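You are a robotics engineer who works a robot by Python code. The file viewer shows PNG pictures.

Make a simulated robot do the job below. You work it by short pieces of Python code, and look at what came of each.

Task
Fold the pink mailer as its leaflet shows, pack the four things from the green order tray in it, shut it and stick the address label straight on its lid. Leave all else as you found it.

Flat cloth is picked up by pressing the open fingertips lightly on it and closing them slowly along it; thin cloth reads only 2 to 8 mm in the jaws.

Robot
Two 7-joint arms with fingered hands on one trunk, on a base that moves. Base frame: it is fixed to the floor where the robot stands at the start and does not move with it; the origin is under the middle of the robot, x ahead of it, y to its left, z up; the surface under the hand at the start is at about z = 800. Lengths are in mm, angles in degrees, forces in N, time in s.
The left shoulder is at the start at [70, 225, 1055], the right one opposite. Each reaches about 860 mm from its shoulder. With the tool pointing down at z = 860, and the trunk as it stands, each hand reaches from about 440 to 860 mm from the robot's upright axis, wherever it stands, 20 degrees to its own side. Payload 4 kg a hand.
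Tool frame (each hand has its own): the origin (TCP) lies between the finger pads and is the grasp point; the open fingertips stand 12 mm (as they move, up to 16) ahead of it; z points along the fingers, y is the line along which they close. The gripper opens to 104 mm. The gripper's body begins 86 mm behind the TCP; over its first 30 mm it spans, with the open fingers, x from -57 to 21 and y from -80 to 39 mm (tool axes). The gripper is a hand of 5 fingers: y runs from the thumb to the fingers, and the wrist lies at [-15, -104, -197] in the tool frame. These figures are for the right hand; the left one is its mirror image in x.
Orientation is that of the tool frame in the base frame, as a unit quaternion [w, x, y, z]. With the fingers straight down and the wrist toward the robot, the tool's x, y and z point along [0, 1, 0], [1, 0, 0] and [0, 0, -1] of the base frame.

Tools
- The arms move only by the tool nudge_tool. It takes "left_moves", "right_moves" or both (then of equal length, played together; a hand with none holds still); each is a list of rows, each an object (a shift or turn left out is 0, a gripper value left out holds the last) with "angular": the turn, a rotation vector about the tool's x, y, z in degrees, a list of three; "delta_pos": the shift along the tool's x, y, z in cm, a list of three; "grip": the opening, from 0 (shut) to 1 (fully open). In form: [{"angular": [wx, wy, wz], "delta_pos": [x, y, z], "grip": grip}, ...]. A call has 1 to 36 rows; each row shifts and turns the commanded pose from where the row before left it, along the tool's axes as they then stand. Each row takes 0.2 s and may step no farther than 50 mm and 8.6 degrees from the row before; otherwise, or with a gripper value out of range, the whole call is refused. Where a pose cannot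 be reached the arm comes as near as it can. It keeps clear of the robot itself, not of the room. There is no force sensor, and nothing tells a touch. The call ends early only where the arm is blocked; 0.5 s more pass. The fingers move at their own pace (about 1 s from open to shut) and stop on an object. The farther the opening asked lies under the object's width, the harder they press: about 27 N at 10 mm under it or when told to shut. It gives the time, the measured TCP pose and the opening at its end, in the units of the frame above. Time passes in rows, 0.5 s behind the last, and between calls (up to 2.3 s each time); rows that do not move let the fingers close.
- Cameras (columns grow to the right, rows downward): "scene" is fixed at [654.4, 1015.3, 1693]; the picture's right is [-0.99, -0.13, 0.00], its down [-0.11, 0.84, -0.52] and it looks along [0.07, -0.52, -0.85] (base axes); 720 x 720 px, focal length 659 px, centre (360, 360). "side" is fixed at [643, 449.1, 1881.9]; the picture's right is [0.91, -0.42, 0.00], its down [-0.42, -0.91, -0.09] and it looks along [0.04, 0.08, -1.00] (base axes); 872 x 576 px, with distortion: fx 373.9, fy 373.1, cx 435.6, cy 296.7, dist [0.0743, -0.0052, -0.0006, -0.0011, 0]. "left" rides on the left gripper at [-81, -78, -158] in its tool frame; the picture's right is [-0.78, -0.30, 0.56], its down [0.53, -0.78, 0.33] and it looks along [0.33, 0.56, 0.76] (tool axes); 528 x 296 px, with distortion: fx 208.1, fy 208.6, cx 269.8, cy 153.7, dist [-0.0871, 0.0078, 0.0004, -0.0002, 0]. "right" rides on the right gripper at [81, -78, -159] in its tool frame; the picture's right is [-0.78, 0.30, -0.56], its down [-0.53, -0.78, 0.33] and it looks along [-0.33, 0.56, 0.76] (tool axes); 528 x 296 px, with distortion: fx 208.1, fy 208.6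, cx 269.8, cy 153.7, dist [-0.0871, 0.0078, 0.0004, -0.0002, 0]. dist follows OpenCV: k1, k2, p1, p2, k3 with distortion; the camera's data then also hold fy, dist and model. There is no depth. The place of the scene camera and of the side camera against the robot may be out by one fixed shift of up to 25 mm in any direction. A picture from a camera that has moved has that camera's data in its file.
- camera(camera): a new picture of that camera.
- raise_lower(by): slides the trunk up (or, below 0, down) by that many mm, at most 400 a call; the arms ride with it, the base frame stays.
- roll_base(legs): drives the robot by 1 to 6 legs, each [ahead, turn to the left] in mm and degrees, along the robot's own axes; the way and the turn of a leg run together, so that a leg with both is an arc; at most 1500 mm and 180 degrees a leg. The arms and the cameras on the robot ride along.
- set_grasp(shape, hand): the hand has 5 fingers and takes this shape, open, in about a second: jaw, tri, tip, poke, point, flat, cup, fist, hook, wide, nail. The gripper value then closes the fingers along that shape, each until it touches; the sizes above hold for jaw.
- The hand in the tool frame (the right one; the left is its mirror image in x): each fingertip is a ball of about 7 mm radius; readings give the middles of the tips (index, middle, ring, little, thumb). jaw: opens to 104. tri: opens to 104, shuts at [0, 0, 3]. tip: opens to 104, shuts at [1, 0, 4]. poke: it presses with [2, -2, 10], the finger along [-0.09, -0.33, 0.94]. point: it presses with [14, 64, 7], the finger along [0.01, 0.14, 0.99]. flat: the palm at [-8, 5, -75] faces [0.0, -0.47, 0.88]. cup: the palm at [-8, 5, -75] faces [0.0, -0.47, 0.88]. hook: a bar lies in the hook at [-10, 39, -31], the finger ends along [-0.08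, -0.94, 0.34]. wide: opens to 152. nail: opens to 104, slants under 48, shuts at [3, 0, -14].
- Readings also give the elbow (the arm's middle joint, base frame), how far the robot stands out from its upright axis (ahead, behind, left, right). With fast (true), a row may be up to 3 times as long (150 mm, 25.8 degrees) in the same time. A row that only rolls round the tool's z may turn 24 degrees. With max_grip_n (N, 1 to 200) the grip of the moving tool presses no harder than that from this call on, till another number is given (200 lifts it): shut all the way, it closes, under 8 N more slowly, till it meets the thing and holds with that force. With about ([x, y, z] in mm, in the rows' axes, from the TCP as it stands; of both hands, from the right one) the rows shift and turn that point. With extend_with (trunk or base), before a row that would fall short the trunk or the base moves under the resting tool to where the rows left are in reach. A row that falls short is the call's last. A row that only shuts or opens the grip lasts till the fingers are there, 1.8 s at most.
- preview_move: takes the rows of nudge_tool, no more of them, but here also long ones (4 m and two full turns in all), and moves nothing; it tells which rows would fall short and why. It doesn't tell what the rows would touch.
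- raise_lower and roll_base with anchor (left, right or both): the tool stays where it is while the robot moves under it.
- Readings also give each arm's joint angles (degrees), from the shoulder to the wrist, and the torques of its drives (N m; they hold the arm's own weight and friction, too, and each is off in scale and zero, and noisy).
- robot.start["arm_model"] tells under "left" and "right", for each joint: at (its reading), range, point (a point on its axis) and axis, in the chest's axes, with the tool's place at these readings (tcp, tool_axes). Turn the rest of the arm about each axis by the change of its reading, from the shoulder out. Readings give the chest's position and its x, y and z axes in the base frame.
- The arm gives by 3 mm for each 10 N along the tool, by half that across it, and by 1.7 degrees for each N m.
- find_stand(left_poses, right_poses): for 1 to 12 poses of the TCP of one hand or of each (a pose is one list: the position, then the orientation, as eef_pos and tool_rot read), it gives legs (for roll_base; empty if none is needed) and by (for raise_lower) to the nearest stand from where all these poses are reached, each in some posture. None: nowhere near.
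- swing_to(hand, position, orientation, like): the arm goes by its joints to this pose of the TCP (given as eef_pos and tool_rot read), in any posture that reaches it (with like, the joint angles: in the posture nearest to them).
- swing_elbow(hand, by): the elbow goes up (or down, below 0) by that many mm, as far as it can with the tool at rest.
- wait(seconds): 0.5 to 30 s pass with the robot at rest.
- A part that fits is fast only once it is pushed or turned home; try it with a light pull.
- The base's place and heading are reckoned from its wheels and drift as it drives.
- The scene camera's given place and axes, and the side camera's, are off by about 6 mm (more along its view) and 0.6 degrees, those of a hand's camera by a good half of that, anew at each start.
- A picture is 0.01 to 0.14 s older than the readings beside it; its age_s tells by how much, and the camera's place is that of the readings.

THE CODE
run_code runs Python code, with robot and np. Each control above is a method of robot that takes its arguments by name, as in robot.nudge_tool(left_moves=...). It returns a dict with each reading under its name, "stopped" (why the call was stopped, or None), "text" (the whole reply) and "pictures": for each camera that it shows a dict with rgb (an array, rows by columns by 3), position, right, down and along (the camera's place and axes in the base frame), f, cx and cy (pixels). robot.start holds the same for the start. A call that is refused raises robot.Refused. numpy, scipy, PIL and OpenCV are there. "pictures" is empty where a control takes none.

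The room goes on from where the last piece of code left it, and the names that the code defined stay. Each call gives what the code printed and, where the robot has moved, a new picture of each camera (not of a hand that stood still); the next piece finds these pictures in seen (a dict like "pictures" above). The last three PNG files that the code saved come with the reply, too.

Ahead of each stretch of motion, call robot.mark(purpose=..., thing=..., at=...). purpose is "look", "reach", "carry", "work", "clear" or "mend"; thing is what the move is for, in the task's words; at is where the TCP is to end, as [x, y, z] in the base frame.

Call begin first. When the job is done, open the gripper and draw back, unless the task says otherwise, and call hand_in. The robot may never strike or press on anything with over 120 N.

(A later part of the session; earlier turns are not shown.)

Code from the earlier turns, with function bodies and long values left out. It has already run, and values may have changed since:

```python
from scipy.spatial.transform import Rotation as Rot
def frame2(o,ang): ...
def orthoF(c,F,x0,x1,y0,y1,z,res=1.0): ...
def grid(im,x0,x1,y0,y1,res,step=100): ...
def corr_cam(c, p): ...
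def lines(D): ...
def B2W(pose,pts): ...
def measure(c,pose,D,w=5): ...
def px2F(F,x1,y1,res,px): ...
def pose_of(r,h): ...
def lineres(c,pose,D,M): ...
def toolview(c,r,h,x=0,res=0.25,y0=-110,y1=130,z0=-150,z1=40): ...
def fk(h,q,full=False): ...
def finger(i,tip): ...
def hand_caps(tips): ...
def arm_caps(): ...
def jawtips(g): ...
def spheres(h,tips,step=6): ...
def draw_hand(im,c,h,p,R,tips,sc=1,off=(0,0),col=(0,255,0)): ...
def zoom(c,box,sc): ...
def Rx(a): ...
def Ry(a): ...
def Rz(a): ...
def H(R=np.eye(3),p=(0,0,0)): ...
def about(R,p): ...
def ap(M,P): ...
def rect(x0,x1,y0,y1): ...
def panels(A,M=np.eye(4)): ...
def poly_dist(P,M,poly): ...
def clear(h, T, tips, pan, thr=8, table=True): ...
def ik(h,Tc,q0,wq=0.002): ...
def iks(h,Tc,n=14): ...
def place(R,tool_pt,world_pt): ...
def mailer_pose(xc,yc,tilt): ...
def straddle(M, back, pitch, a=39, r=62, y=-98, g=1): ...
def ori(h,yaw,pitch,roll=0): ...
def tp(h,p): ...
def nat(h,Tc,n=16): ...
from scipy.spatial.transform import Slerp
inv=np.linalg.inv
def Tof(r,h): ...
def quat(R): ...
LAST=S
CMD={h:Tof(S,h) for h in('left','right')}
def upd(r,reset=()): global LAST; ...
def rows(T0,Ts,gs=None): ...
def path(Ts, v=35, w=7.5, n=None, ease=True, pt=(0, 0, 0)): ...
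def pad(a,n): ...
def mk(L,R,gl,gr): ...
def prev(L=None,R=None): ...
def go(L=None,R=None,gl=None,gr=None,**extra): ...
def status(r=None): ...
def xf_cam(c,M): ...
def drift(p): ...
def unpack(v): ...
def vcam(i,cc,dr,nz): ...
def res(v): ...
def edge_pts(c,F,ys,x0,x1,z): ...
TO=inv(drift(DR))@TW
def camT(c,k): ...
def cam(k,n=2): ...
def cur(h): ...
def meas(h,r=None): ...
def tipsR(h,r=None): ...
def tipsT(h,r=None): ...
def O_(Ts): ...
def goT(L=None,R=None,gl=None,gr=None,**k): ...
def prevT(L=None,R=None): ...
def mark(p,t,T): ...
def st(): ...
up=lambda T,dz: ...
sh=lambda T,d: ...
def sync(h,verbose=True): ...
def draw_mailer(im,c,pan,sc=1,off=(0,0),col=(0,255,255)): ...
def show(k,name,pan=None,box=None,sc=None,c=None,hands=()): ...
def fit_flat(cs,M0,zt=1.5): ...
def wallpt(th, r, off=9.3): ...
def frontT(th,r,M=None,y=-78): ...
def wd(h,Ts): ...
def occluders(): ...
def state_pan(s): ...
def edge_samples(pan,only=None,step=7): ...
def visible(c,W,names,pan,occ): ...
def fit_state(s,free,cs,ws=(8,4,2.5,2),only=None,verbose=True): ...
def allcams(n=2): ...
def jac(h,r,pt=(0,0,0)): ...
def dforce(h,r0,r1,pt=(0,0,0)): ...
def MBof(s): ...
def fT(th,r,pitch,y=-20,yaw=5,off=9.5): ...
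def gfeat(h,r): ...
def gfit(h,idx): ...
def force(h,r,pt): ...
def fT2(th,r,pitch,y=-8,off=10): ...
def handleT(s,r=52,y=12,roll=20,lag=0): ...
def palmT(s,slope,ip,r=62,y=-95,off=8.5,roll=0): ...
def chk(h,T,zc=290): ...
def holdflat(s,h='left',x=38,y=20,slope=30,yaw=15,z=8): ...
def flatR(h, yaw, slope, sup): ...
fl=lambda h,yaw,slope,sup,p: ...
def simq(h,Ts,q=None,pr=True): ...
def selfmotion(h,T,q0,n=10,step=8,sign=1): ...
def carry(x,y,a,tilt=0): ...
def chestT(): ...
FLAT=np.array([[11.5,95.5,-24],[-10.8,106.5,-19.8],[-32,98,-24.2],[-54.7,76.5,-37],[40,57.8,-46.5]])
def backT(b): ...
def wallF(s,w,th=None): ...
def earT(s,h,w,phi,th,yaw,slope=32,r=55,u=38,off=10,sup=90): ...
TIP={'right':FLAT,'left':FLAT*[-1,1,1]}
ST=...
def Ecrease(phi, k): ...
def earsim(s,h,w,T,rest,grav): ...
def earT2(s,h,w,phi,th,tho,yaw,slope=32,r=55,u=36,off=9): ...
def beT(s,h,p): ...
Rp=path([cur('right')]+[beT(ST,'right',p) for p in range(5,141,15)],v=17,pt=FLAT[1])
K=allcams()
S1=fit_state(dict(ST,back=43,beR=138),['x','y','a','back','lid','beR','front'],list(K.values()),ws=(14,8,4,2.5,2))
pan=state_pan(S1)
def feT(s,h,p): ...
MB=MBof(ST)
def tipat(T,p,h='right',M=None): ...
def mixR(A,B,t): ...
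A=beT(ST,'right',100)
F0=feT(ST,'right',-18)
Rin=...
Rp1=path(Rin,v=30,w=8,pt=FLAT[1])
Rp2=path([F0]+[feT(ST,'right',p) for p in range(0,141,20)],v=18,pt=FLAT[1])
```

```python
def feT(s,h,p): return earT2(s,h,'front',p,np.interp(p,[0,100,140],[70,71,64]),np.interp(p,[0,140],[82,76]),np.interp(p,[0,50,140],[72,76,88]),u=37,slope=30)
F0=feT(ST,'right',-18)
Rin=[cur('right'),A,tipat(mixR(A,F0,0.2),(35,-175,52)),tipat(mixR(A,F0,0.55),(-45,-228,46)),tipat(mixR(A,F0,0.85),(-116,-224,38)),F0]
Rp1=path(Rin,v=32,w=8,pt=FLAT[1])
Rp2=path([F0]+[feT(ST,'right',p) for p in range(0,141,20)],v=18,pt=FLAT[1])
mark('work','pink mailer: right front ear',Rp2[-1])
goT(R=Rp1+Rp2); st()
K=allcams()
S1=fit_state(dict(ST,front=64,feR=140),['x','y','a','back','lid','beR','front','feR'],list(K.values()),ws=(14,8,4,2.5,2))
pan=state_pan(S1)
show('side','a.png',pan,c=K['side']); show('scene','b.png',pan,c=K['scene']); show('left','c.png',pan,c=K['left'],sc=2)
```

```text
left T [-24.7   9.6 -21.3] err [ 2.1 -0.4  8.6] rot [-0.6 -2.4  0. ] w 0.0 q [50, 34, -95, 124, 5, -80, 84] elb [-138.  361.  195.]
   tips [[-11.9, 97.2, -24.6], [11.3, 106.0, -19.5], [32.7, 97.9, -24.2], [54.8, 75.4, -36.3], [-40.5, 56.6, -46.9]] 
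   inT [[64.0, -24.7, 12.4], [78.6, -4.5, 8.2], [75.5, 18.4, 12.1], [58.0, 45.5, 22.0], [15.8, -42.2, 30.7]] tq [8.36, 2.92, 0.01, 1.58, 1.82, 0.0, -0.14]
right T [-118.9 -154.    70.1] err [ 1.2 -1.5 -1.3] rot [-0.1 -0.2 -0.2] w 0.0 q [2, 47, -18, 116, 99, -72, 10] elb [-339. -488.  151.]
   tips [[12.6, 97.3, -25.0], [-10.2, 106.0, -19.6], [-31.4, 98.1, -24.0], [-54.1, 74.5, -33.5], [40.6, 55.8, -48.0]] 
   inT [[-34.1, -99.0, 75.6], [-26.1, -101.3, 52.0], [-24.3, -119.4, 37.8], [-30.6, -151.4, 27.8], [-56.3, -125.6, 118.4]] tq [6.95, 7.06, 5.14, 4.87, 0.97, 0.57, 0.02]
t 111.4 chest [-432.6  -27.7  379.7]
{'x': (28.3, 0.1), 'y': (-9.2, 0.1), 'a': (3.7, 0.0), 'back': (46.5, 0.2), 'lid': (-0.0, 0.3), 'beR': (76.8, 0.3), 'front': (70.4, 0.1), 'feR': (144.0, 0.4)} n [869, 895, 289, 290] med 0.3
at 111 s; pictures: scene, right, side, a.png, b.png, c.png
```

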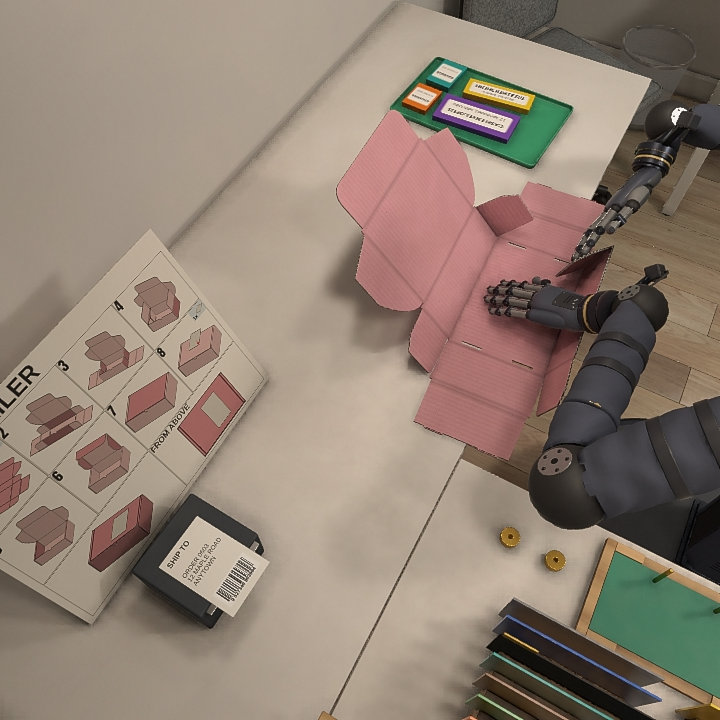

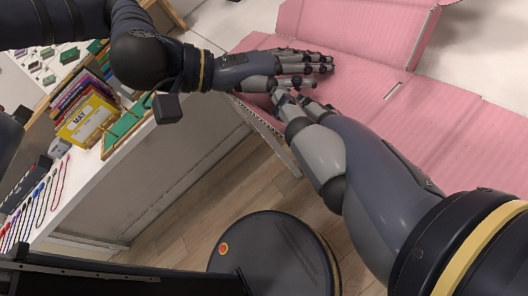

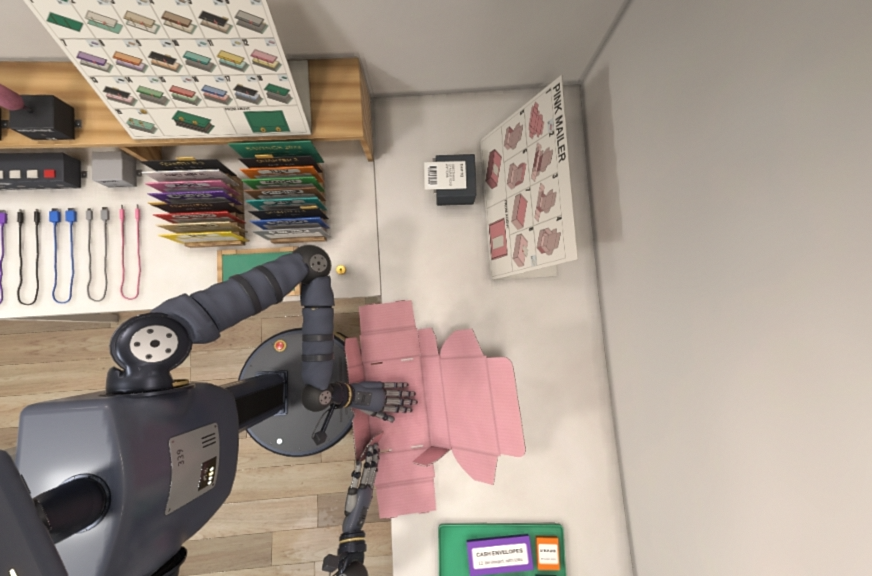

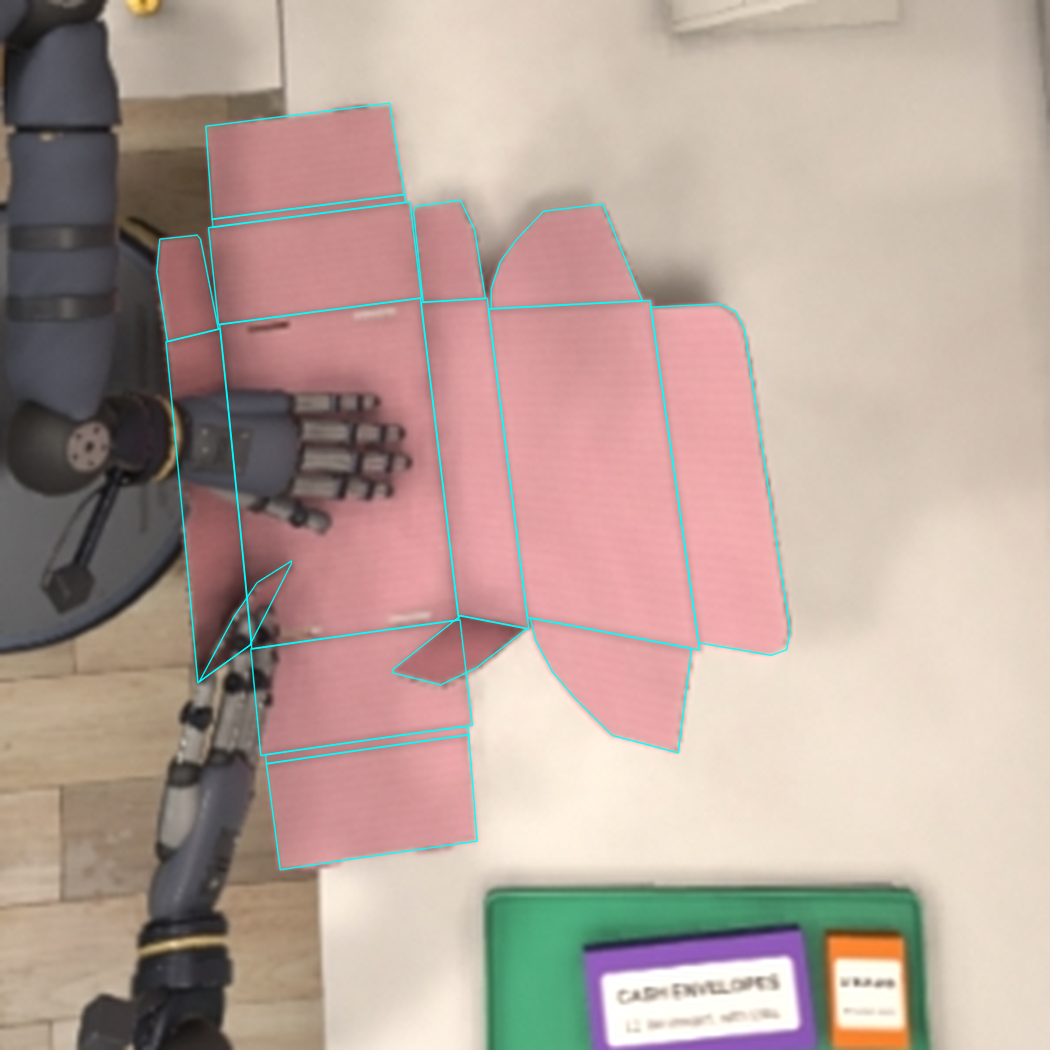

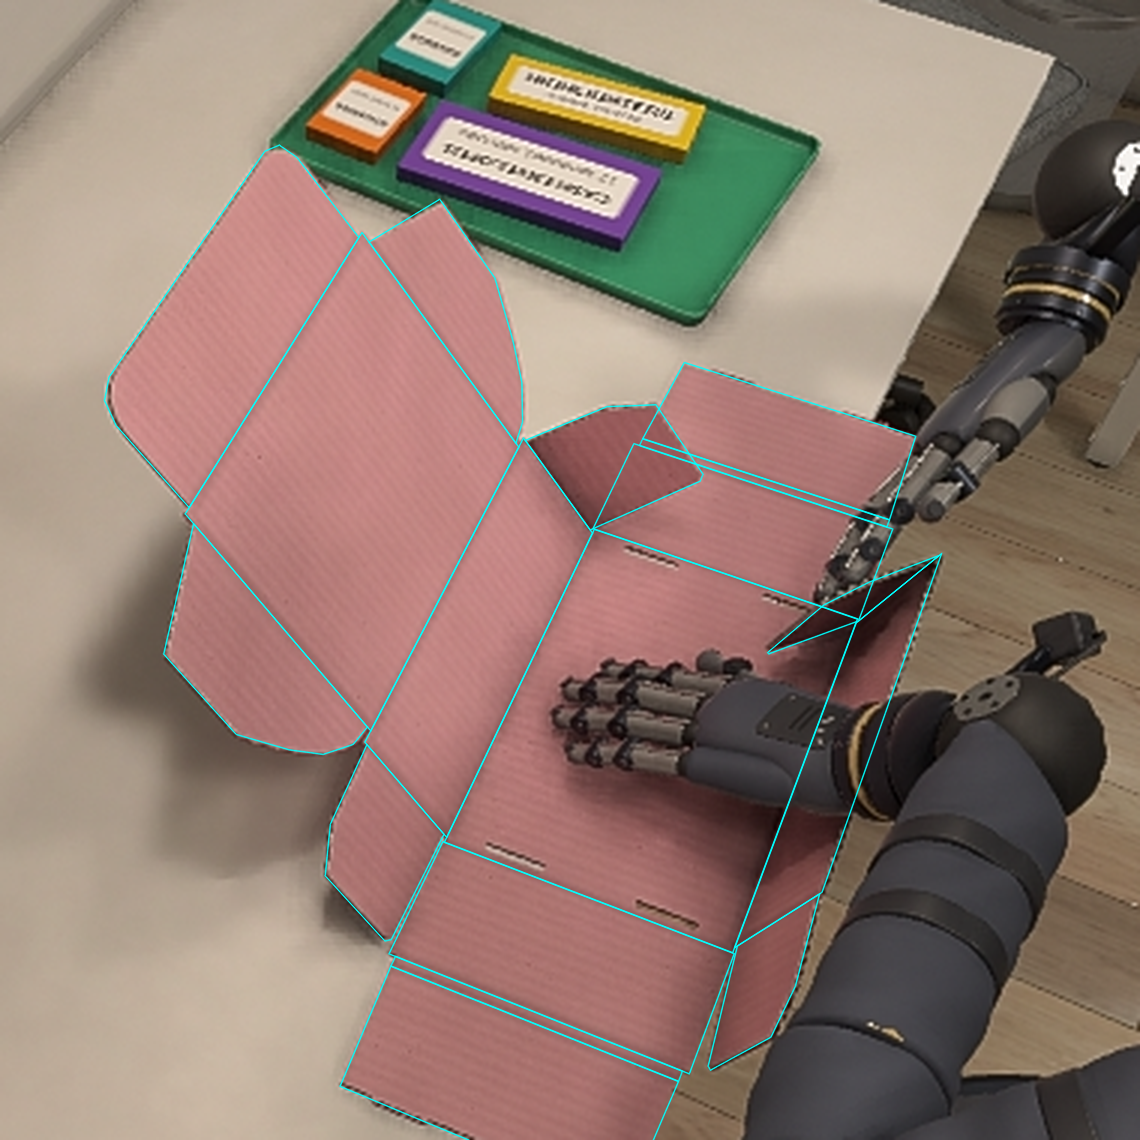

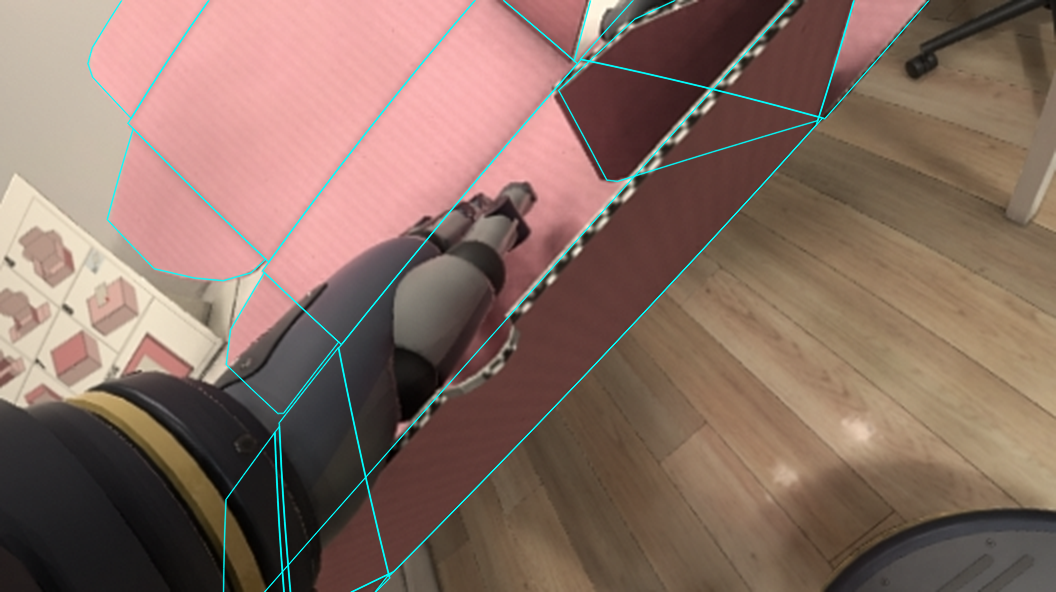

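```python
ST=dict(S1,feR=76); MB=MBof(ST)
def boxd(P,lo,hi): return np.linalg.norm(np.maximum(np.maximum(np.array(lo)-P,P-np.array(hi)),0),axis=1)
OBS={'sidetable':((-900,302,-40),(0,900,2)),'knobs':((-195,360,0),(-90,400,25)),'pegs':((-385,335,0),(-292,350,66)),'racks':((-520,455,0),(-110,700,95)),'tray':((122,-556,0),(462,-328,26)),'stand':((300,315,0),(600,800,330)),'disp':((150,520,0),(290,650,80)),'table':((0,-700,-40),(625,900,0))}
def armsph(h,T,tips,e):
    sp,tag=spheres(h,tips,8); P=np.c_[ap(T,sp[:,:3]),sp[:,3]]; w=ap(T,tp(h,[-15,-104,-197])); c=ap(inv(TO),LAST['chest position']); s=c+[70,225 if h=='left' else -225,0]
    A=np.array([np.r_[w+(e-w)*t,46+10*t] for t in np.linspace(0,1,10)]+[np.r_[e+(s-e)*t,60] for t in np.linspace(0,1,8)])
    return np.r_[P,A],np.r_[tag,['fore']*10,['upper']*8]
def check(L=None,R=None,tl=None,tr=None,s=None,thr=8,obs=15,pr=True):
    n=max(len(x) for x in (L,R) if x is not None); seq={'left':pad(L or [cur('left')],n),'right':pad(R or [cur('right')],n)}; tips={'left':tl,'right':tr}
    q={h:np.array(LAST[h+'_joint angles'],float) for h in seq}; C=chestT()
    for i in range(n):
        S={};msg=''
        for h in seq:
            T=seq[h][i]; q[h],e,pts=ik(h,inv(C)@T,q[h]); t=tips[h]; t=tipsR(h) if t is None else (t[min(i,len(t)-1)] if isinstance(t,list) else t)
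            S[h]=armsph(h,T,t,ap(C,pts[3]))
            if (L if h=='left' else R) is None: continue
            if e>1: msg+=f' {h[0]}:IK{e:.0f}'
            for k,(lo,hi) in OBS.items():
                d=boxd(S[h][0][:,:3],lo,hi)-S[h][0][:,3]
                if d.min()<(obs if k!='table' else 4): msg+=f' {h[0]}:{k}/{S[h][1][d.argmin()]}:{d.min():.0f}'
            ss=s[min(i,len(s)-1)] if isinstance(s,list) else s
            if ss is not None:
                for k,(M,poly) in state_pan(ss).items():
                    d=poly_dist(S[h][0][:,:3],M,poly)-S[h][0][:,3]
                    if d.min()<thr: msg+=f' {h[0]}:{k}/{S[h][1][d.argmin()]}:{d.min():.0f}'
        a,b=S['left'][0],S['right'][0]; D=np.linalg.norm(a[:,None,:3]-b[None,:,:3],axis=2)-a[:,None,3]-b[None,:,3]
        if D.min()<30: j,k=np.unravel_index(D.argmin(),D.shape); msg+=f' LR {S["left"][1][j]}/{S["right"][1][k]}:{D.min():.0f}'
        if pr and msg: print(i,msg)
    if pr: print('end q',{h:q[h].round().astype(int).tolist() for h in q})
def feT(s,h,p): return earT2(s,h,'front',p,np.interp(p,[0,100,140],[70,70,68]),np.interp(p,[0,140],[82,76]),np.interp(p,[0,50,140],[72,76,88]),u=36,slope=34)
Rh=holdflat(ST,'right',46,-4,40,12,-5); A=feT(ST,'right',85)
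Rp=path([cur('right'),A,tipat(mixR(A,Rh,0.15),(-38,-172,75)),tipat(mixR(A,Rh,0.45),(-25,-150,125)),tipat(mixR(A,Rh,0.8),(5,-70,95)),sh(Rh,(-3,-3,28)),Rh],v=30,w=8,pt=FLAT[1])
F0=feT(ST,'left',-18); L0=cur('left')
Lp=[L0]*3+path([L0,sh(L0,(-8,4,35)),tipat(mixR(L0,F0,0.3),(-10,70,100),'left'),tipat(mixR(L0,F0,0.65),(-90,150,125),'left'),tipat(mixR(L0,F0,0.9),(-135,178,80),'left'),F0],v=32,w=8,pt=TIP['left'][1])
print(len(Lp),len(Rp))
check(Lp,Rp,s=ST); simq('left',Lp)
```

```text
17 15
0  l:table/I3:-7 l:base/M3:-8 l:front/palm:-2 r:feR/M2:-9
1  l:table/I3:-7 l:base/M3:-8 l:front/palm:-2 r:feR/I2:-8
2  l:table/I3:-7 l:base/M3:-8 l:front/palm:-2 r:feR/I3:2
3  l:table/M3:4 l:base/M3:2 l:front/T1:2
7  l:IK29
8  l:IK62
9  l:IK90
10  l:IK103
11  l:IK99
12  l:IK72
13  l:IK20 r:table/M3:0 r:base/M3:-1 r:front/T1:-3
14  r:table/M3:-7 r:base/M3:-8 r:front/T1:-6
15  r:table/M3:-7 r:base/M3:-8 r:front/T1:-6
16  r:table/M3:-7 r:base/M3:-8 r:front/T1:-6
end q {'left': [67, 96, -123, 130, 155, -22, -34], 'right': [23, 22, -66, 118, -2, -83, 55]}
   ([50, 34, -94, 122, 8, -79, 83], [-139, 361, 197], 0)
   ([50, 34, -94, 122, 8, -79, 83], [-139, 361, 197], 0)
   ([53, 36, -92, 130, 13, -84, 83], [-136, 372, 212], 0)
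   ([54, 49, -85, 142, 25, -77, 85], [-167, 430, 247], 0)
   ([54, 68, -80, 143, 36, -61, 84], [-239, 494, 300], 62)
   ([52, 94, -80, 143, 55, -36, 71], [-353, 527, 383], 103)
   ([45, 109, -84, 143, 102, -18, 22], [-416, 515, 445], 72)
   ([60, 106, -111, 139, 138, -22, -19], [-420, 520, 410], 0)
   ([67, 96, -123, 130, 155, -22, -34], [-375, 526, 377], 0)
   ([67, 96, -123, 130, 155, -22, -34], [-375, 526, 377], 0)
at 111 s; pictures: none, as the robot has not moved
```

```python
Lo=lambda yaw,slope,sup,p: MB@fl('left',yaw,slope,sup,p)
Lp=[L0]*3+path([L0,sh(L0,(-2,5,24)),Lo(34,32,15,(45,75,50)),Lo(60,30,42,(10,165,62)),Lo(72,31,66,(-50,228,55)),Lo(72,33,78,(-116,226,42)),F0],v=34,w=8,pt=TIP['left'][1])
Rp=path([cur('right'),A,tipat(mixR(A,Rh,0.15),(-38,-172,75)),tipat(mixR(A,Rh,0.45),(-25,-150,118)),tipat(mixR(A,Rh,0.8),(10,-70,85)),sh(Rh,(-3,-3,28)),Rh],v=27,w=7,pt=FLAT[1])
print(len(Lp),len(Rp), wd('left',Lp), wd('right',Rp))
check(Lp,Rp,s=ST); q=simq('left',Lp)
Lp2=path([F0]+[feT(ST,'left',p) for p in range(0,141,20)],v=18,pt=TIP['left'][1]); simq('left',Lp2,q)
check(Lp+Lp2,None)
```

```text
17 16 [347, 347, 347, 335, 311, 296, 298, 309, 328, 352, 364, 376, 371, 346, 334, 316, 308] [370, 369, 364, 348, 320, 290, 265, 251, 247, 253, 266, 288, 312, 336, 354, 361]
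0  l:table/I3:-7 l:base/M3:-8 l:front/palm:-2 r:feR/R2:-9
1  l:table/I3:-7 l:base/M3:-8 l:front/palm:-2 r:feR/I2:-8
2  l:table/I3:-7 l:base/M3:-8 l:front/palm:-2 r:feR/I3:-3
3  l:base/M3:4 l:front/T1:4
13  r:front/T1:8
14  r:table/M3:-0 r:base/M3:-2 r:front/T1:-3
15  l:feL/I3:6 r:table/M3:-7 r:base/M3:-8 r:front/T1:-6
16  r:table/M3:-7 r:base/M3:-8 r:front/T1:-6
end q {'left': [74, 96, -129, 130, 152, -22, -32], 'right': [22, 21, -65, 118, -2, -82, 53]}
   ([50, 34, -94, 122, 8, -79, 83], [-139, 361, 197], 0)
   ([50, 34, -94, 122, 8, -79, 83], [-139, 361, 197], 0)
   ([52, 43, -93, 130, 9, -73, 82], [-156, 403, 222], 0)
   ([51, 67, -92, 132, 10, -39, 81], [-239, 489, 287], 0)
   ([80, 81, -121, 126, 72, -9, 28], [-286, 518, 358], 0)
   ([78, 90, -117, 118, 142, -29, -37], [-338, 526, 368], 0)
   ([77, 97, -117, 117, 147, -43, -33], [-379, 526, 376], 0)
   ([73, 103, -120, 124, 145, -39, -28], [-414, 522, 387], 0)
   ([74, 96, -129, 130, 152, -22, -32], [-379, 526, 374], 0)
   ([74, 96, -129, 130, 152, -22, -32], [-379, 526, 374], 0)
   ([74, 97, -127, 129, 152, -23, -30], [-378, 526, 374], 0)
   ([75, 96, -125, 128, 150, -26, -26], [-372, 526, 373], 0)
   ([75, 94, -122, 126, 148, -27, -23], [-362, 526, 371], 0)
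   ([76, 91, -121, 125, 147, -28, -20], [-348, 526, 368], 0)
   ([77, 89, -120, 124, 145, -29, -17], [-331, 525, 365], 0)
   ([78, 85, -119, 123, 143, -29, -15], [-313, 523, 362], 0)
   ([79, 82, -119, 123, 141, -28, -13], [-295, 520, 359], 0)
   ([80, 79, -119, 124, 139, -27, -11], [-280, 516, 357], 0)
   ([80, 77, -120, 124, 136, -26, -9], [-267, 513, 355], 0)
   ([80, 76, -120, 125, 135, -25, -8], [-263, 511, 354], 0)
   ([80, 76, -120, 125, 135, -25, -8], [-263, 511, 354], 0)
0  l:table/I3:-7
1  l:table/I3:-7
2  l:table/I3:-7
end q {'left': [80, 76, -120, 125, 135, -25, -8], 'right': [3, 46, -19, 116, 99, -72, 11]}
at 111 s; pictures: none, as the robot has not moved
```

```python
def feTL(s,p): return earT2(s,'left','front',p,np.interp(p,[0,100,140],[70,70,68]),np.interp(p,[0,140],[84,78]),np.interp(p,[0,50,140],[76,80,90]),u=np.interp(p,[0,40],[37,39]),slope=26)
F0=feTL(ST,-18)
Lp=[L0]*3+path([L0,sh(L0,(-2,5,24)),Lo(28,22,10,(42,70,68)),Lo(52,10,34,(10,155,102)),Lo(72,12,62,(-50,222,92)),Lo(77,22,78,(-116,226,50)),F0],v=36,w=8,pt=TIP['left'][1])
Lp2=path([F0]+[feTL(ST,p) for p in range(0,141,20)],v=18,pt=TIP['left'][1])
Rp=path([cur('right'),A,tipat(mixR(A,Rh,0.15),(-38,-172,72)),MB@fl('right',55,18,40,(-18,-148,112)),MB@fl('right',28,24,10,(18,-70,85)),sh(Rh,(-3,-3,28)),Rh],v=29,w=7.5,pt=FLAT[1])
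print(len(Lp),len(Rp), wd('left',Lp), wd('right',Rp))
check(Lp,Rp,s=ST)
q=np.array(LAST['left_joint angles'])
for T in Lp+Lp2: q=simq('left',[T],q,pr=False); print(q.round().astype(int).tolist())
for p in (0,20,60,100,140):
    T=feTL(ST,p); o=earsim(ST,'left','front',T,70,6); print(p,o,clear('left',T,TIP['left'],state_pan(dict(ST,front=70,feL=o[1])),thr=8))
```

```text
20 17 [347, 347, 347, 335, 311, 296, 294, 294, 304, 323, 349, 363, 380, 398, 412, 401, 388, 383, 359, 348] [370, 369, 359, 342, 335, 330, 329, 330, 306, 287, 277, 277, 283, 303, 331, 353, 361]
0  l:table/I3:-7 l:base/M3:-8 l:front/palm:-2 r:feR/M2:-10
1  l:table/I3:-7 l:base/M3:-8 l:front/palm:-2 r:feR/M3:-8
2  l:table/I3:-7 l:base/M3:-8 l:front/palm:-2 r:feR/I3:5
3  l:base/M3:4 l:front/T1:4
4  l:front/T1:6
5  l:front/T1:5
6  l:front/T1:1 l:feL/T1:2
10  l:IK133
11  l:IK297 r:feR/L1:2
12  l:IK178 r:feR/palm:8
13  l:IK206 l:racks/wrist:8
14  l:IK232 l:racks/wrist:-1 r:front/T1:5
15  l:IK239 l:racks/wrist:4 r:table/M3:1 r:base/M3:-1 r:front/T1:-3
16  l:IK247 l:racks/wrist:3 r:table/M3:-7 r:base/M3:-8 r:front/T1:-6
17  l:IK259 l:racks/wrist:3 r:table/M3:-7 r:base/M3:-8 r:front/T1:-6
18  l:IK262 l:feL/I3:6 r:table/M3:-7 r:base/M3:-8 r:front/T1:-6
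19  l:IK264 r:table/M3:-7 r:base/M3:-8 r:front/T1:-6
end q {'left': [-65, 146, -28, 126, -101, -72, 171], 'right': [-2, 2, -39, 118, -14, -78, 21]}
[50, 34, -94, 122, 8, -79, 83]
[50, 34, -94, 122, 8, -79, 83]
[50, 34, -94, 122, 8, -79, 83]
[51, 35, -93, 125, 10, -81, 83]
[51, 41, -94, 130, 4, -76, 84]
[48, 51, -95, 133, -6, -65, 88]
[44, 59, -94, 133, -19, -54, 95]
[43, 68, -93, 133, -23, -38, 102]
[39, 76, -87, 131, -34, -22, 116]
[19, 80, -67, 127, -78, -10, 161]
[98, 79, -146, 124, -109, -26, 171]
[106, 89, -146, 125, -152, -17, 171]
[-65, 146, -25, 117, -97, -81, 171]
[-65, 146, -31, 114, -101, -87, 171]
[-65, 146, -36, 113, -104, -92, 171]
[-65, 146, -39, 116, -106, -92, 171]
[-65, 146, -40, 119, -107, -88, 171]
[-65, 146, -39, 121, -106, -84, 171]
[-65, 146, -32, 125, -102, -76, 171]
[-65, 146, -28, 126, -101, -72, 171]
[-65, 146, -29, 126, -101, -72, 171]
[-65, 146, -29, 124, -101, -73, 171]
[-65, 146, -29, 123, -101, -72, 171]
[-65, 146, -28, 122, -101, -71, 171]
[-63, 146, -26, 122, -102, -68, 171]
[-61, 146, -24, 122, -102, -65, 171]
[-60, 146, -20, 122, -102, -62, 171]
[-59, 146, -17, 123, -102, -58, 171]
[-59, 146, -15, 124, -102, -56, 171]
[-59, 146, -14, 124, -102, -55, 171]
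0 (np.float64(72.0), 5, 'M3', 46, 55) feL/M2:2.8 feL/M3:-1.7 feL/R3:-2.2
20 (np.float64(78.0), 21, 'M3', 46, 58) feL/M2:2.2 feL/M3:-7.1 feL/R3:-1.7
60 (np.float64(76.0), 68, 'M3', 49, 62) feL/M3:-1.8 feL/R3:1.7
100 (np.float64(94.0), 88, 'I3', 30, 61) feL/I3:-0.5 feL/M2:-0.7 feL/M3:-7.1 feL/R3:0.8
140 (np.float64(58.0), 136, 'M3', 72, 49) feL/I3:0.7 feL/M2:4.8 feL/M3:-7.3 feL/R3:3.1
at 111 s; pictures: none, as the robot has not moved
```

```python
def earsim(s,h,w,T,rest,grav):
    sp,tag=spheres(h,FLAT); P=ap(T,sp[:,:3]); rad=sp[:,3]+1.2
    sx=1 if w=='back' else -1; sy=-1 if h=='right' else 1; Q=ap(inv(wallF(s,w,rest)),P); a=-sx*Q[:,0]; b=sy*Q[:,1]-122.8; rr=np.hypot(a,b); ang=np.degrees(np.arctan2(a,b))
    ok=(Q[:,2]>0)&(Q[:,2]<np.interp(rr,[0,53,78],[76,73,60])+3)&(rr<82)&(rr>15); ph=(ang+np.degrees(np.arcsin(np.minimum(rad/rr,1))))[ok]; i=ph.argmax()
    return rest,round(ph[i]),str(tag[ok][i]),round(rr[ok][i]),round(Q[ok][i,2])
def feTL(s,p): return earT2(s,'left','front',p,np.interp(p,[0,100,140],[70,70,68]),np.interp(p,[0,140],[84,78]),np.interp(p,[0,50,140],[76,80,90]),u=35,slope=35)
F0=feTL(ST,-18)
Lp2=path([F0]+[feTL(ST,p) for p in range(0,141,20)],v=18,pt=TIP['left'][1])
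for sl in (42,48):
    Lp=[L0]*3+path([L0,sh(L0,(0,5,22)),Lo(36,sl,15,(52,75,30)),Lo(62,sl,42,(25,160,36)),Lo(76,sl-2,66,(-45,226,40)),Lo(77,38,78,(-114,226,36)),F0],v=34,w=8,pt=TIP['left'][1])
    print(len(Lp), wd('left',Lp)); q=np.array(LAST['left_joint angles'])
    for T in Lp+Lp2[::3]: q=simq('left',[T],q,pr=False); print(q.round().astype(int).tolist())
    check(Lp,Rp,s=ST)
for p in (0,20,60,100,140):
    T=feTL(ST,p); o=earsim(ST,'left','front',T,70,6); print(p,o)
```

```text
17 [347, 347, 347, 335, 318, 310, 316, 330, 350, 365, 372, 377, 365, 344, 337, 322, 314]
[50, 34, -94, 122, 8, -79, 83]
[50, 34, -94, 122, 8, -79, 83]
[50, 34, -94, 122, 8, -79, 83]
[52, 35, -93, 125, 10, -81, 83]
[53, 43, -92, 128, 15, -72, 80]
[55, 55, -91, 130, 23, -57, 74]
[59, 65, -93, 129, 36, -43, 64]
[65, 72, -97, 126, 58, -32, 45]
[69, 78, -101, 121, 90, -28, 15]
[68, 82, -100, 118, 110, -33, -4]
[67, 87, -99, 117, 122, -39, -13]
[66, 91, -99, 116, 130, -44, -18]
[65, 95, -101, 118, 133, -45, -19]
[63, 100, -104, 123, 136, -43, -20]
[62, 100, -106, 124, 139, -41, -21]
[61, 97, -110, 127, 144, -32, -22]
[60, 95, -112, 129, 146, -27, -22]
[61, 95, -111, 128, 146, -28, -21]
[64, 90, -105, 123, 142, -34, -13]
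[66, 82, -102, 121, 134, -35, -4]
[67, 77, -104, 124, 127, -32, 1]
0  l:table/I3:-7 l:base/M3:-8 l:front/palm:-2 r:feR/M2:-10
1  l:table/I3:-7 l:base/M3:-8 l:front/palm:-2 r:feR/M3:-8
2  l:table/I3:-7 l:base/M3:-8 l:front/palm:-2 r:feR/I3:5
3  l:base/M3:4 l:front/T1:5
11  r:feR/L1:2
12  r:feR/palm:8
14  r:front/T1:5
15  l:feL/I3:5 r:table/M3:1 r:base/M3:-1 r:front/T1:-3
16  r:table/M3:-7 r:base/M3:-8 r:front/T1:-6
end q {'left': [60, 95, -112, 129, 146, -27, -22], 'right': [-2, 2, -39, 118, -14, -78, 21]}
17 [347, 347, 347, 335, 319, 312, 319, 330, 346, 356, 361, 362, 352, 338, 337, 322, 314]
[50, 34, -94, 122, 8, -79, 83]
[50, 34, -94, 122, 8, -79, 83]
[50, 34, -94, 122, 8, -79, 83]
[52, 35, -93, 125, 10, -81, 83]
[54, 42, -91, 128, 19, -74, 79]
[58, 53, -90, 130, 31, -62, 70]
[61, 62, -90, 128, 46, -51, 59]
[64, 70, -91, 126, 64, -42, 43]
[65, 77, -92, 122, 85, -39, 23]
[65, 81, -92, 120, 100, -40, 9]
[64, 86, -92, 119, 111, -43, 1]
[63, 91, -92, 119, 119, -47, -5]
[61, 95, -95, 121, 126, -46, -9]
[59, 100, -99, 124, 133, -43, -17]
[58, 100, -103, 124, 140, -40, -22]
[57, 97, -107, 127, 144, -31, -22]
[57, 95, -109, 129, 146, -26, -23]
[57, 95, -108, 128, 146, -28, -22]
[60, 90, -101, 123, 142, -34, -13]
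[63, 82, -98, 121, 133, -35, -4]
[64, 77, -100, 124, 126, -33, 2]
0  l:table/I3:-7 l:base/M3:-8 l:front/palm:-2 r:feR/M2:-10
1  l:table/I3:-7 l:base/M3:-8 l:front/palm:-2 r:feR/M3:-8
2  l:table/I3:-7 l:base/M3:-8 l:front/palm:-2 r:feR/I3:5
3  l:base/M3:4 l:front/T1:5
11  r:feR/L1:2
12  r:feR/palm:8
14  r:front/T1:5
15  l:feL/I3:5 r:table/M3:1 r:base/M3:-1 r:front/T1:-3
16  r:table/M3:-7 r:base/M3:-8 r:front/T1:-6
end q {'left': [57, 95, -109, 129, 146, -26, -23], 'right': [-2, 2, -39, 118, -14, -78, 21]}
0 (70, 2, 'I3', 51, 60)
20 (70, 23, 'I3', 52, 60)
60 (70, 64, 'I3', 54, 60)
100 (70, 103, 'I3', 56, 60)
140 (70, 143, 'I3', 57, 61)
at 111 s; pictures: none, as the robot has not moved
```

```python
Ro=lambda yaw,slope,sup,p: MB@fl('right',yaw,slope,sup,p)
Rp=path([cur('right'),A,Ro(80,35,66,(-30,-172,70)),Ro(62,37,45,(8,-146,116)),Ro(36,40,18,(36,-72,72)),sh(Rh,(-1,-5,26)),Rh],v=29,w=7.5,pt=FLAT[1])
print(len(Rp),wd('right',Rp)); q=np.array(LAST['right_joint angles'])
for T in Rp: q=simq('right',[T],q,pr=False); print(q.round().astype(int).tolist())
check(Lp,Rp,s=ST)
kw,n=mk(Lp+Lp2,Rp,None,None); print(robot.preview_move(**kw)['text'][:300])
```

```text
15 [370, 369, 379, 395, 394, 369, 346, 324, 308, 300, 300, 311, 332, 354, 361]
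[2, 48, -17, 116, 100, -72, 11]
[0, 50, -14, 116, 101, -71, 14]
[1, 52, -13, 114, 102, -73, 11]
[6, 53, -13, 110, 104, -79, 4]
[9, 54, -14, 111, 102, -80, 2]
[10, 54, -13, 116, 97, -76, 6]
[12, 53, -15, 121, 89, -73, 10]
[14, 51, -19, 126, 77, -70, 17]
[16, 47, -26, 129, 62, -70, 24]
[17, 41, -34, 131, 45, -72, 30]
[17, 34, -41, 131, 29, -77, 35]
[17, 26, -48, 129, 14, -82, 39]
[17, 20, -54, 124, 1, -86, 43]
[16, 17, -57, 120, -5, -84, 45]
[15, 17, -58, 118, -5, -82, 45]
0  l:table/I3:-7 l:base/M3:-8 l:front/palm:-2 r:feR/M2:-9
1  l:table/I3:-7 l:base/M3:-8 l:front/palm:-2 r:feR/M3:-8
2  l:table/I3:-7 l:base/M3:-8 l:front/palm:-2 r:feR/I3:-2
3  l:base/M3:4 l:front/T1:5
13  r:table/M3:0 r:base/M3:-1 r:front/T1:-3
14  r:table/M3:-7 r:base/M3:-8 r:front/T1:-6
15  l:feL/I3:5 r:table/M3:-7 r:base/M3:-8 r:front/T1:-6
16  r:table/M3:-7 r:base/M3:-8 r:front/T1:-6
end q {'left': [57, 95, -109, 129, 146, -26, -23], 'right': [15, 17, -58, 118, -5, -82, 45]}
left hand would fall short: row 1, 2, 3, 4, 5, 6, 7, 8, 9, 10, 11, 12, 13, 14, 15, 16, 17, 18, 19, 20, 21, 22, 23, 24, 25, 26, 27 (row 1: the arm would meet the robot's body; short by 664.0 mm and 15.0 degrees; no clear posture reaches the last pose from here; with extend_with the robot looks for a
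at 111 s; pictures: scene, side
```

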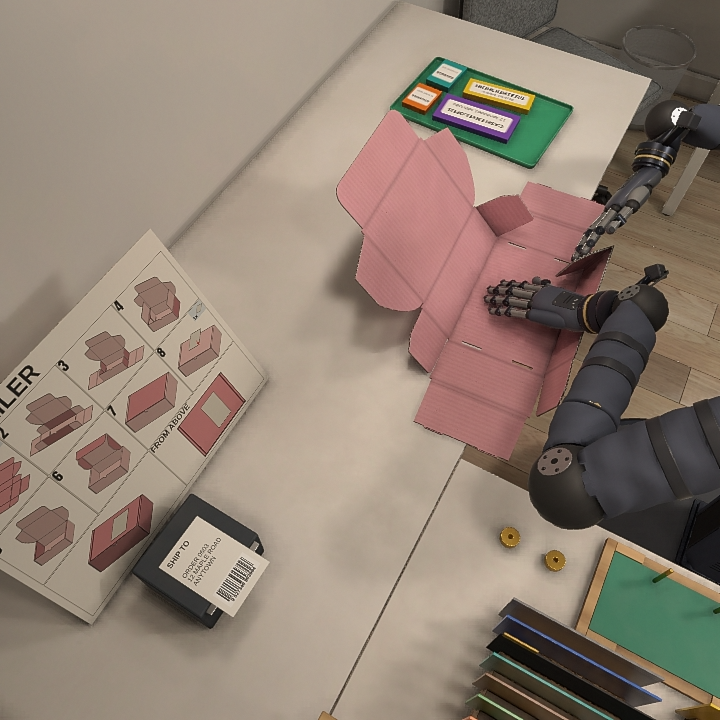

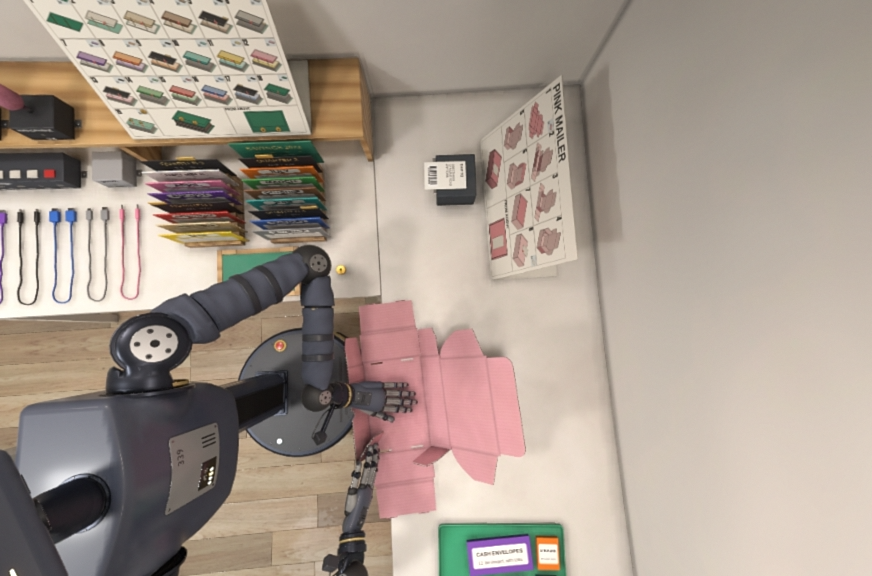

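```python
def pv(L=None,R=None):
    kw,n=mk(O_(L),O_(R),None,None); t=robot.preview_move(**kw)['text']; ok='every row is in reach' in t and 'short' not in t
    if not ok: print(t[:700])
    return ok
if pv(Lp+Lp2,Rp):
    mark('reach','pink mailer: base (right hand) and left front ear (left hand)',Lp[-1])
    goT(L=Lp,R=Rp); st()
    K=allcams()
    S1=fit_state(dict(ST),['x','y','a','back','lid','beR','front','feR','feL'],list(K.values()),ws=(8,4,2.5,2))
    pan=state_pan(S1)
    show('side','a.png',pan,c=K['side'],sc=2.5)
```

```text
left T [-206.8  172.9   59.9] err [-5.1  0.1 -0.6] rot [-0.4 -0.7  0.7] w 96.1 q [54, 96, -108, 130, 149, -25, -27] elb [-365.  528.  381.]
   tips [[-13.4, 91.3, -19.1], [11.2, 106.7, -19.8], [32.7, 97.9, -24.2], [54.8, 75.4, -36.3], [-40.5, 56.6, -46.9]] 
   inT [[-116.4, 147.9, 50.6], [-104.5, 156.4, 25.5], [-112.0, 174.6, 12.4], [-128.0, 203.8, 6.5], [-131.6, 166.5, 96.8]] tq [4.86, 5.7, 4.82, 3.43, 0.05, 0.56, 0.01]
right T [-25.6 -28.4 -24.1] err [ 4.3 -0.1  5.3] rot [ 0.4 -1.4 -0.4] w 96.3 q [14, 17, -56, 119, -7, -82, 44] elb [-279. -330.   71.]
   tips [[11.0, 97.3, -25.3], [-12.2, 110.6, -25.1], [-32.5, 98.7, -26.2], [-54.2, 71.4, -30.9], [40.6, 55.8, -48.0]] 
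   inT [[63.2, 7.2, 8.7], [82.1, -11.7, 9.5], [75.9, -34.4, 9.7], [55.0, -62.6, 12.3], [13.8, 24.4, 28.1]] tq [3.84, -0.99, 0.04, 3.93, 0.98, 0.07, 0.09]
t 115.4 chest [-432.9  -26.   378.4]
{'x': (46.5, 0.1), 'y': (-25.8, 0.1), 'a': (10.9, 0.0), 'back': (47.7, 0.2), 'lid': (-1.9, 0.3), 'beR': (101.5, 0.8), 'front': (63.3, 0.1), 'feR': (71.9, 0.6), 'feL': (-0.9, 0.4)} n [848, 913, 290, 322] med 0.32
at 116 s; pictures: scene, right, left, side, a.png
```

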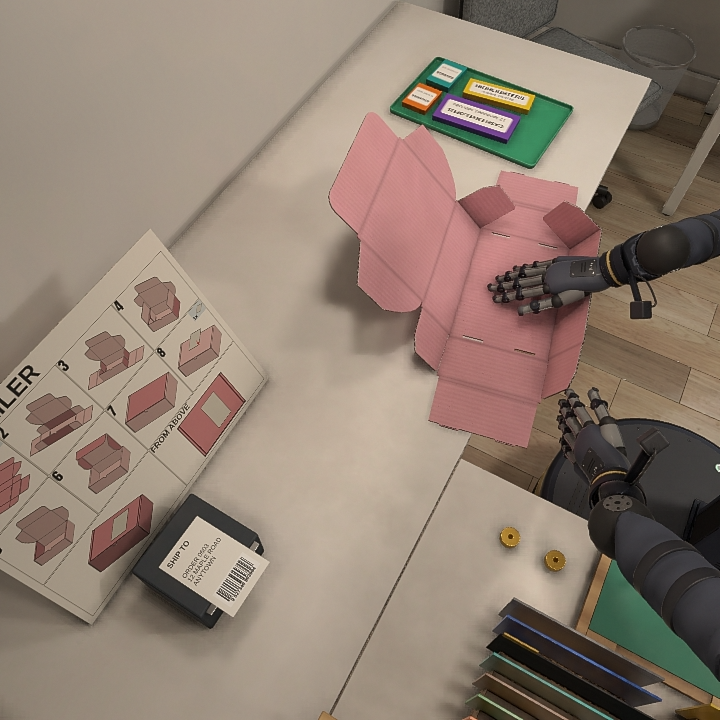

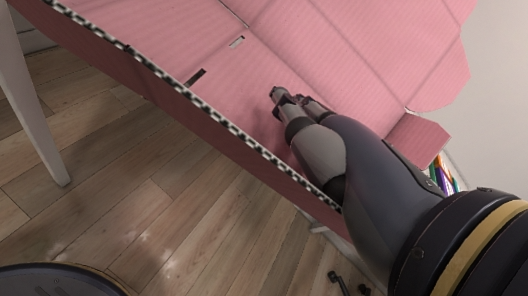

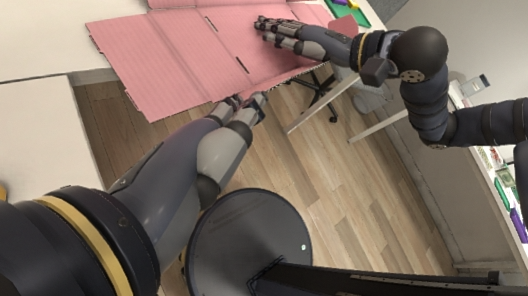

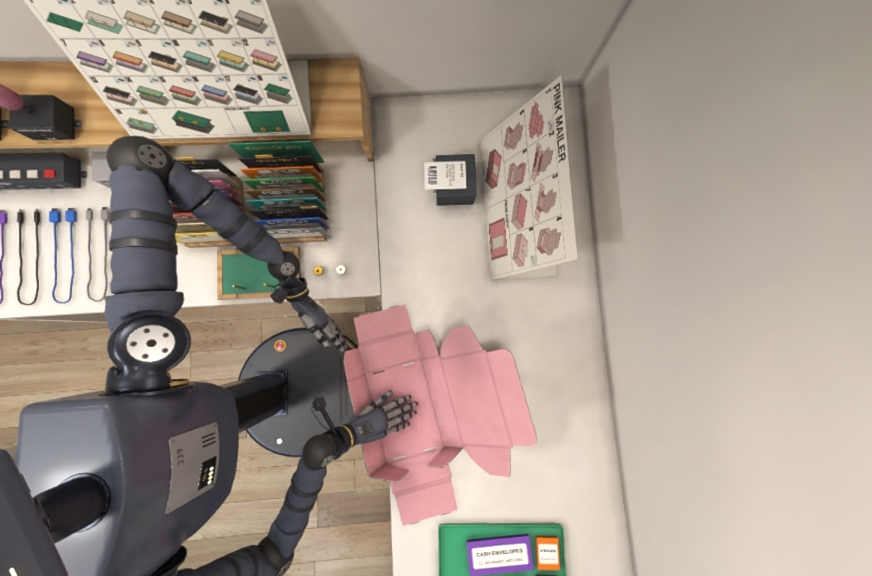

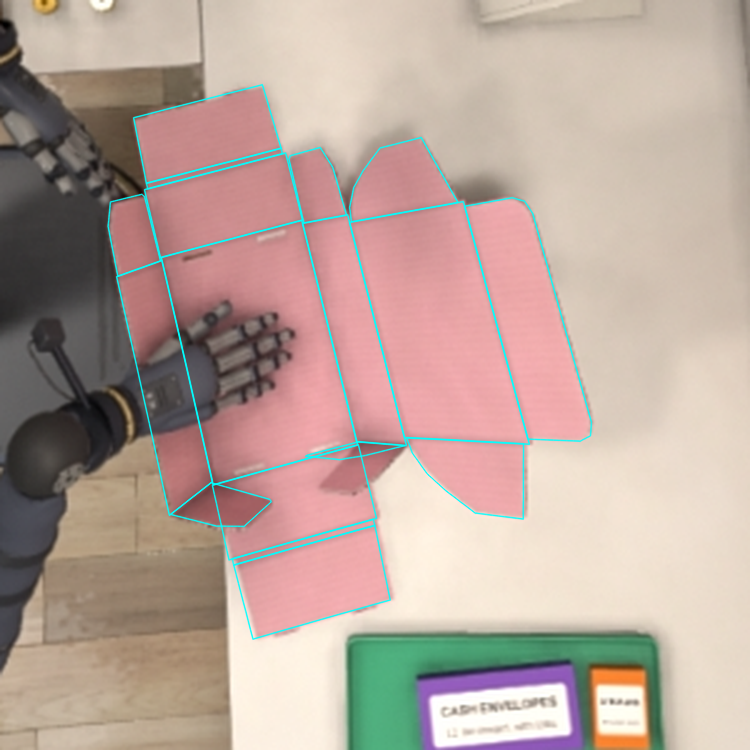

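```python
ST=fit_state(dict(S1,beR=77),['x','y','a','back','lid','beR','front','feR','feL','beL','tuck','dustL','dustR'],list(K.values()),ws=(4,2.5,2)); MB=MBof(ST)
c0=CMD['left'].copy(); sync('left'); CMD['left']=c0
print(ap(inv(MB),tipsT('right')).round(1)); print(ap(inv(MB),tipsT('left')).round(1))
print(clear('left',meas('left'),tipsR('left'),state_pan(ST),thr=25))
print(force('right',LAST,FLAT[1]),force('left',LAST,TIP['left'][1]))
def feTL(s,p): return earT2(s,'left','front',p,np.interp(p,[0,100,140],[63,64,63]),np.interp(p,[0,140],[84,76]),np.interp(p,[0,50,140],[82,86,92]),u=35,slope=35)
for p in (-10,0,20,60,100,140):
    T=feTL(ST,p); print(p,earsim(ST,'left','front',T,63.5,6),wd('left',[T]))
Lp2=path([cur('left')]+[feTL(ST,p) for p in range(0,141,20)],v=18,pt=TIP['left'][1]); simq('left',Lp2)
check(Lp2,None,s=dict(ST,feL=-20)); print(clear('right',meas('right'),tipsR('right'),state_pan(dict(ST,feL=144)),thr=20,table=False))
```

```text
{'x': (48.8, 0.1), 'y': (-26.2, 0.1), 'a': (11.3, 0.0), 'back': (47.6, 0.2), 'lid': (-1.1, 0.4), 'beR': (76.4, 0.5), 'front': (62.4, 0.1), 'feR': (71.8, 0.7), 'feL': (-1.6, 0.4), 'beL': (-0.1, 0.5), 'tuck': (-1.5, 0.7), 'dustL': (0.4, 0.5), 'dustR': (1.3, 0.5)} n [880, 935, 268, 364] med 0.32
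sync left [ 2.11  1.35 -0.81]
[[ 20.7  29.9   7.8]
 [ 35.5   7.7   8.6]
 [ 25.  -13.4   8.8]
 [ -1.1 -36.9  11.4]
 [-24.4  56.5  27.2]]
[[-127.8  203.2   49.7]
 [-114.5  209.2   24.6]
 [-118.3  228.5   11.5]
 [-128.2  260.3    5.6]
 [-139.1  224.4   95.9]]
feL/I2:16.6 feL/I3:8.8 feL/M2:19.0 feL/M3:9.9
(array([-3.6,  1.6, -5.9]), array([-0.47,  0.47, -0.04,  0.01,  0.  ,  0.08,  0.06])) (array([ -4.7, -24. , -26. ]), array([ 3.42,  1.75,  2.75,  1.97,  8.5 , -2.66,  5.3 ]))
-10 (63.5, -3, 'I2', 63, 69) [292]
0 (63.5, 5, 'I2', 64, 69) [295]
20 (63.5, 25, 'I3', 52, 60) [304]
60 (63.5, 65, 'I3', 56, 60) [317]
100 (63.5, 103, 'I3', 58, 59) [320]
140 (63.5, 141, 'I3', 59, 60) [312]
   ([54, 93, -106, 131, 143, -23, -19], [-358, 528, 374], 0)
   ([53, 91, -105, 132, 137, -19, -11], [-348, 528, 367], 0)
   ([55, 91, -103, 132, 135, -21, -8], [-345, 528, 366], 0)
   ([56, 90, -101, 130, 133, -24, -5], [-339, 527, 364], 0)
   ([58, 88, -100, 129, 131, -26, -1], [-330, 526, 359], 0)
   ([60, 86, -98, 128, 128, -27, 3], [-317, 525, 353], 0)
   ([61, 83, -98, 128, 124, -27, 7], [-303, 522, 347], 0)
   ([62, 80, -98, 128, 119, -26, 12], [-288, 518, 340], 0)
   ([63, 77, -100, 128, 114, -24, 17], [-274, 514, 334], 0)
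   ([64, 75, -101, 129, 108, -23, 23], [-261, 509, 329], 0)
   ([65, 74, -102, 129, 105, -22, 25], [-256, 507, 327], 0)
   ([65, 74, -102, 129, 105, -22, 25], [-256, 507, 327], 0)
0  l:feL/I3:1
1  l:feL/R3:-1
end q {'left': [65, 74, -102, 129, 105, -22, 25], 'right': [14, 17, -56, 118, -6, -82, 44]}
base/I2:8.3 base/I3:0.0 base/L2:11.2 base/L3:3.6 base/M2:9.9 base/M3:0.9 base/R2:12.8 base/R3:1.1 base/T3:18.9 front/T1:-10.7 front/palm:0.1 front/wrist:19.6 feL/T1:16.3 feL/T2:3.0 feL/T3:3.0
at 116 s; pictures: scene, side
```

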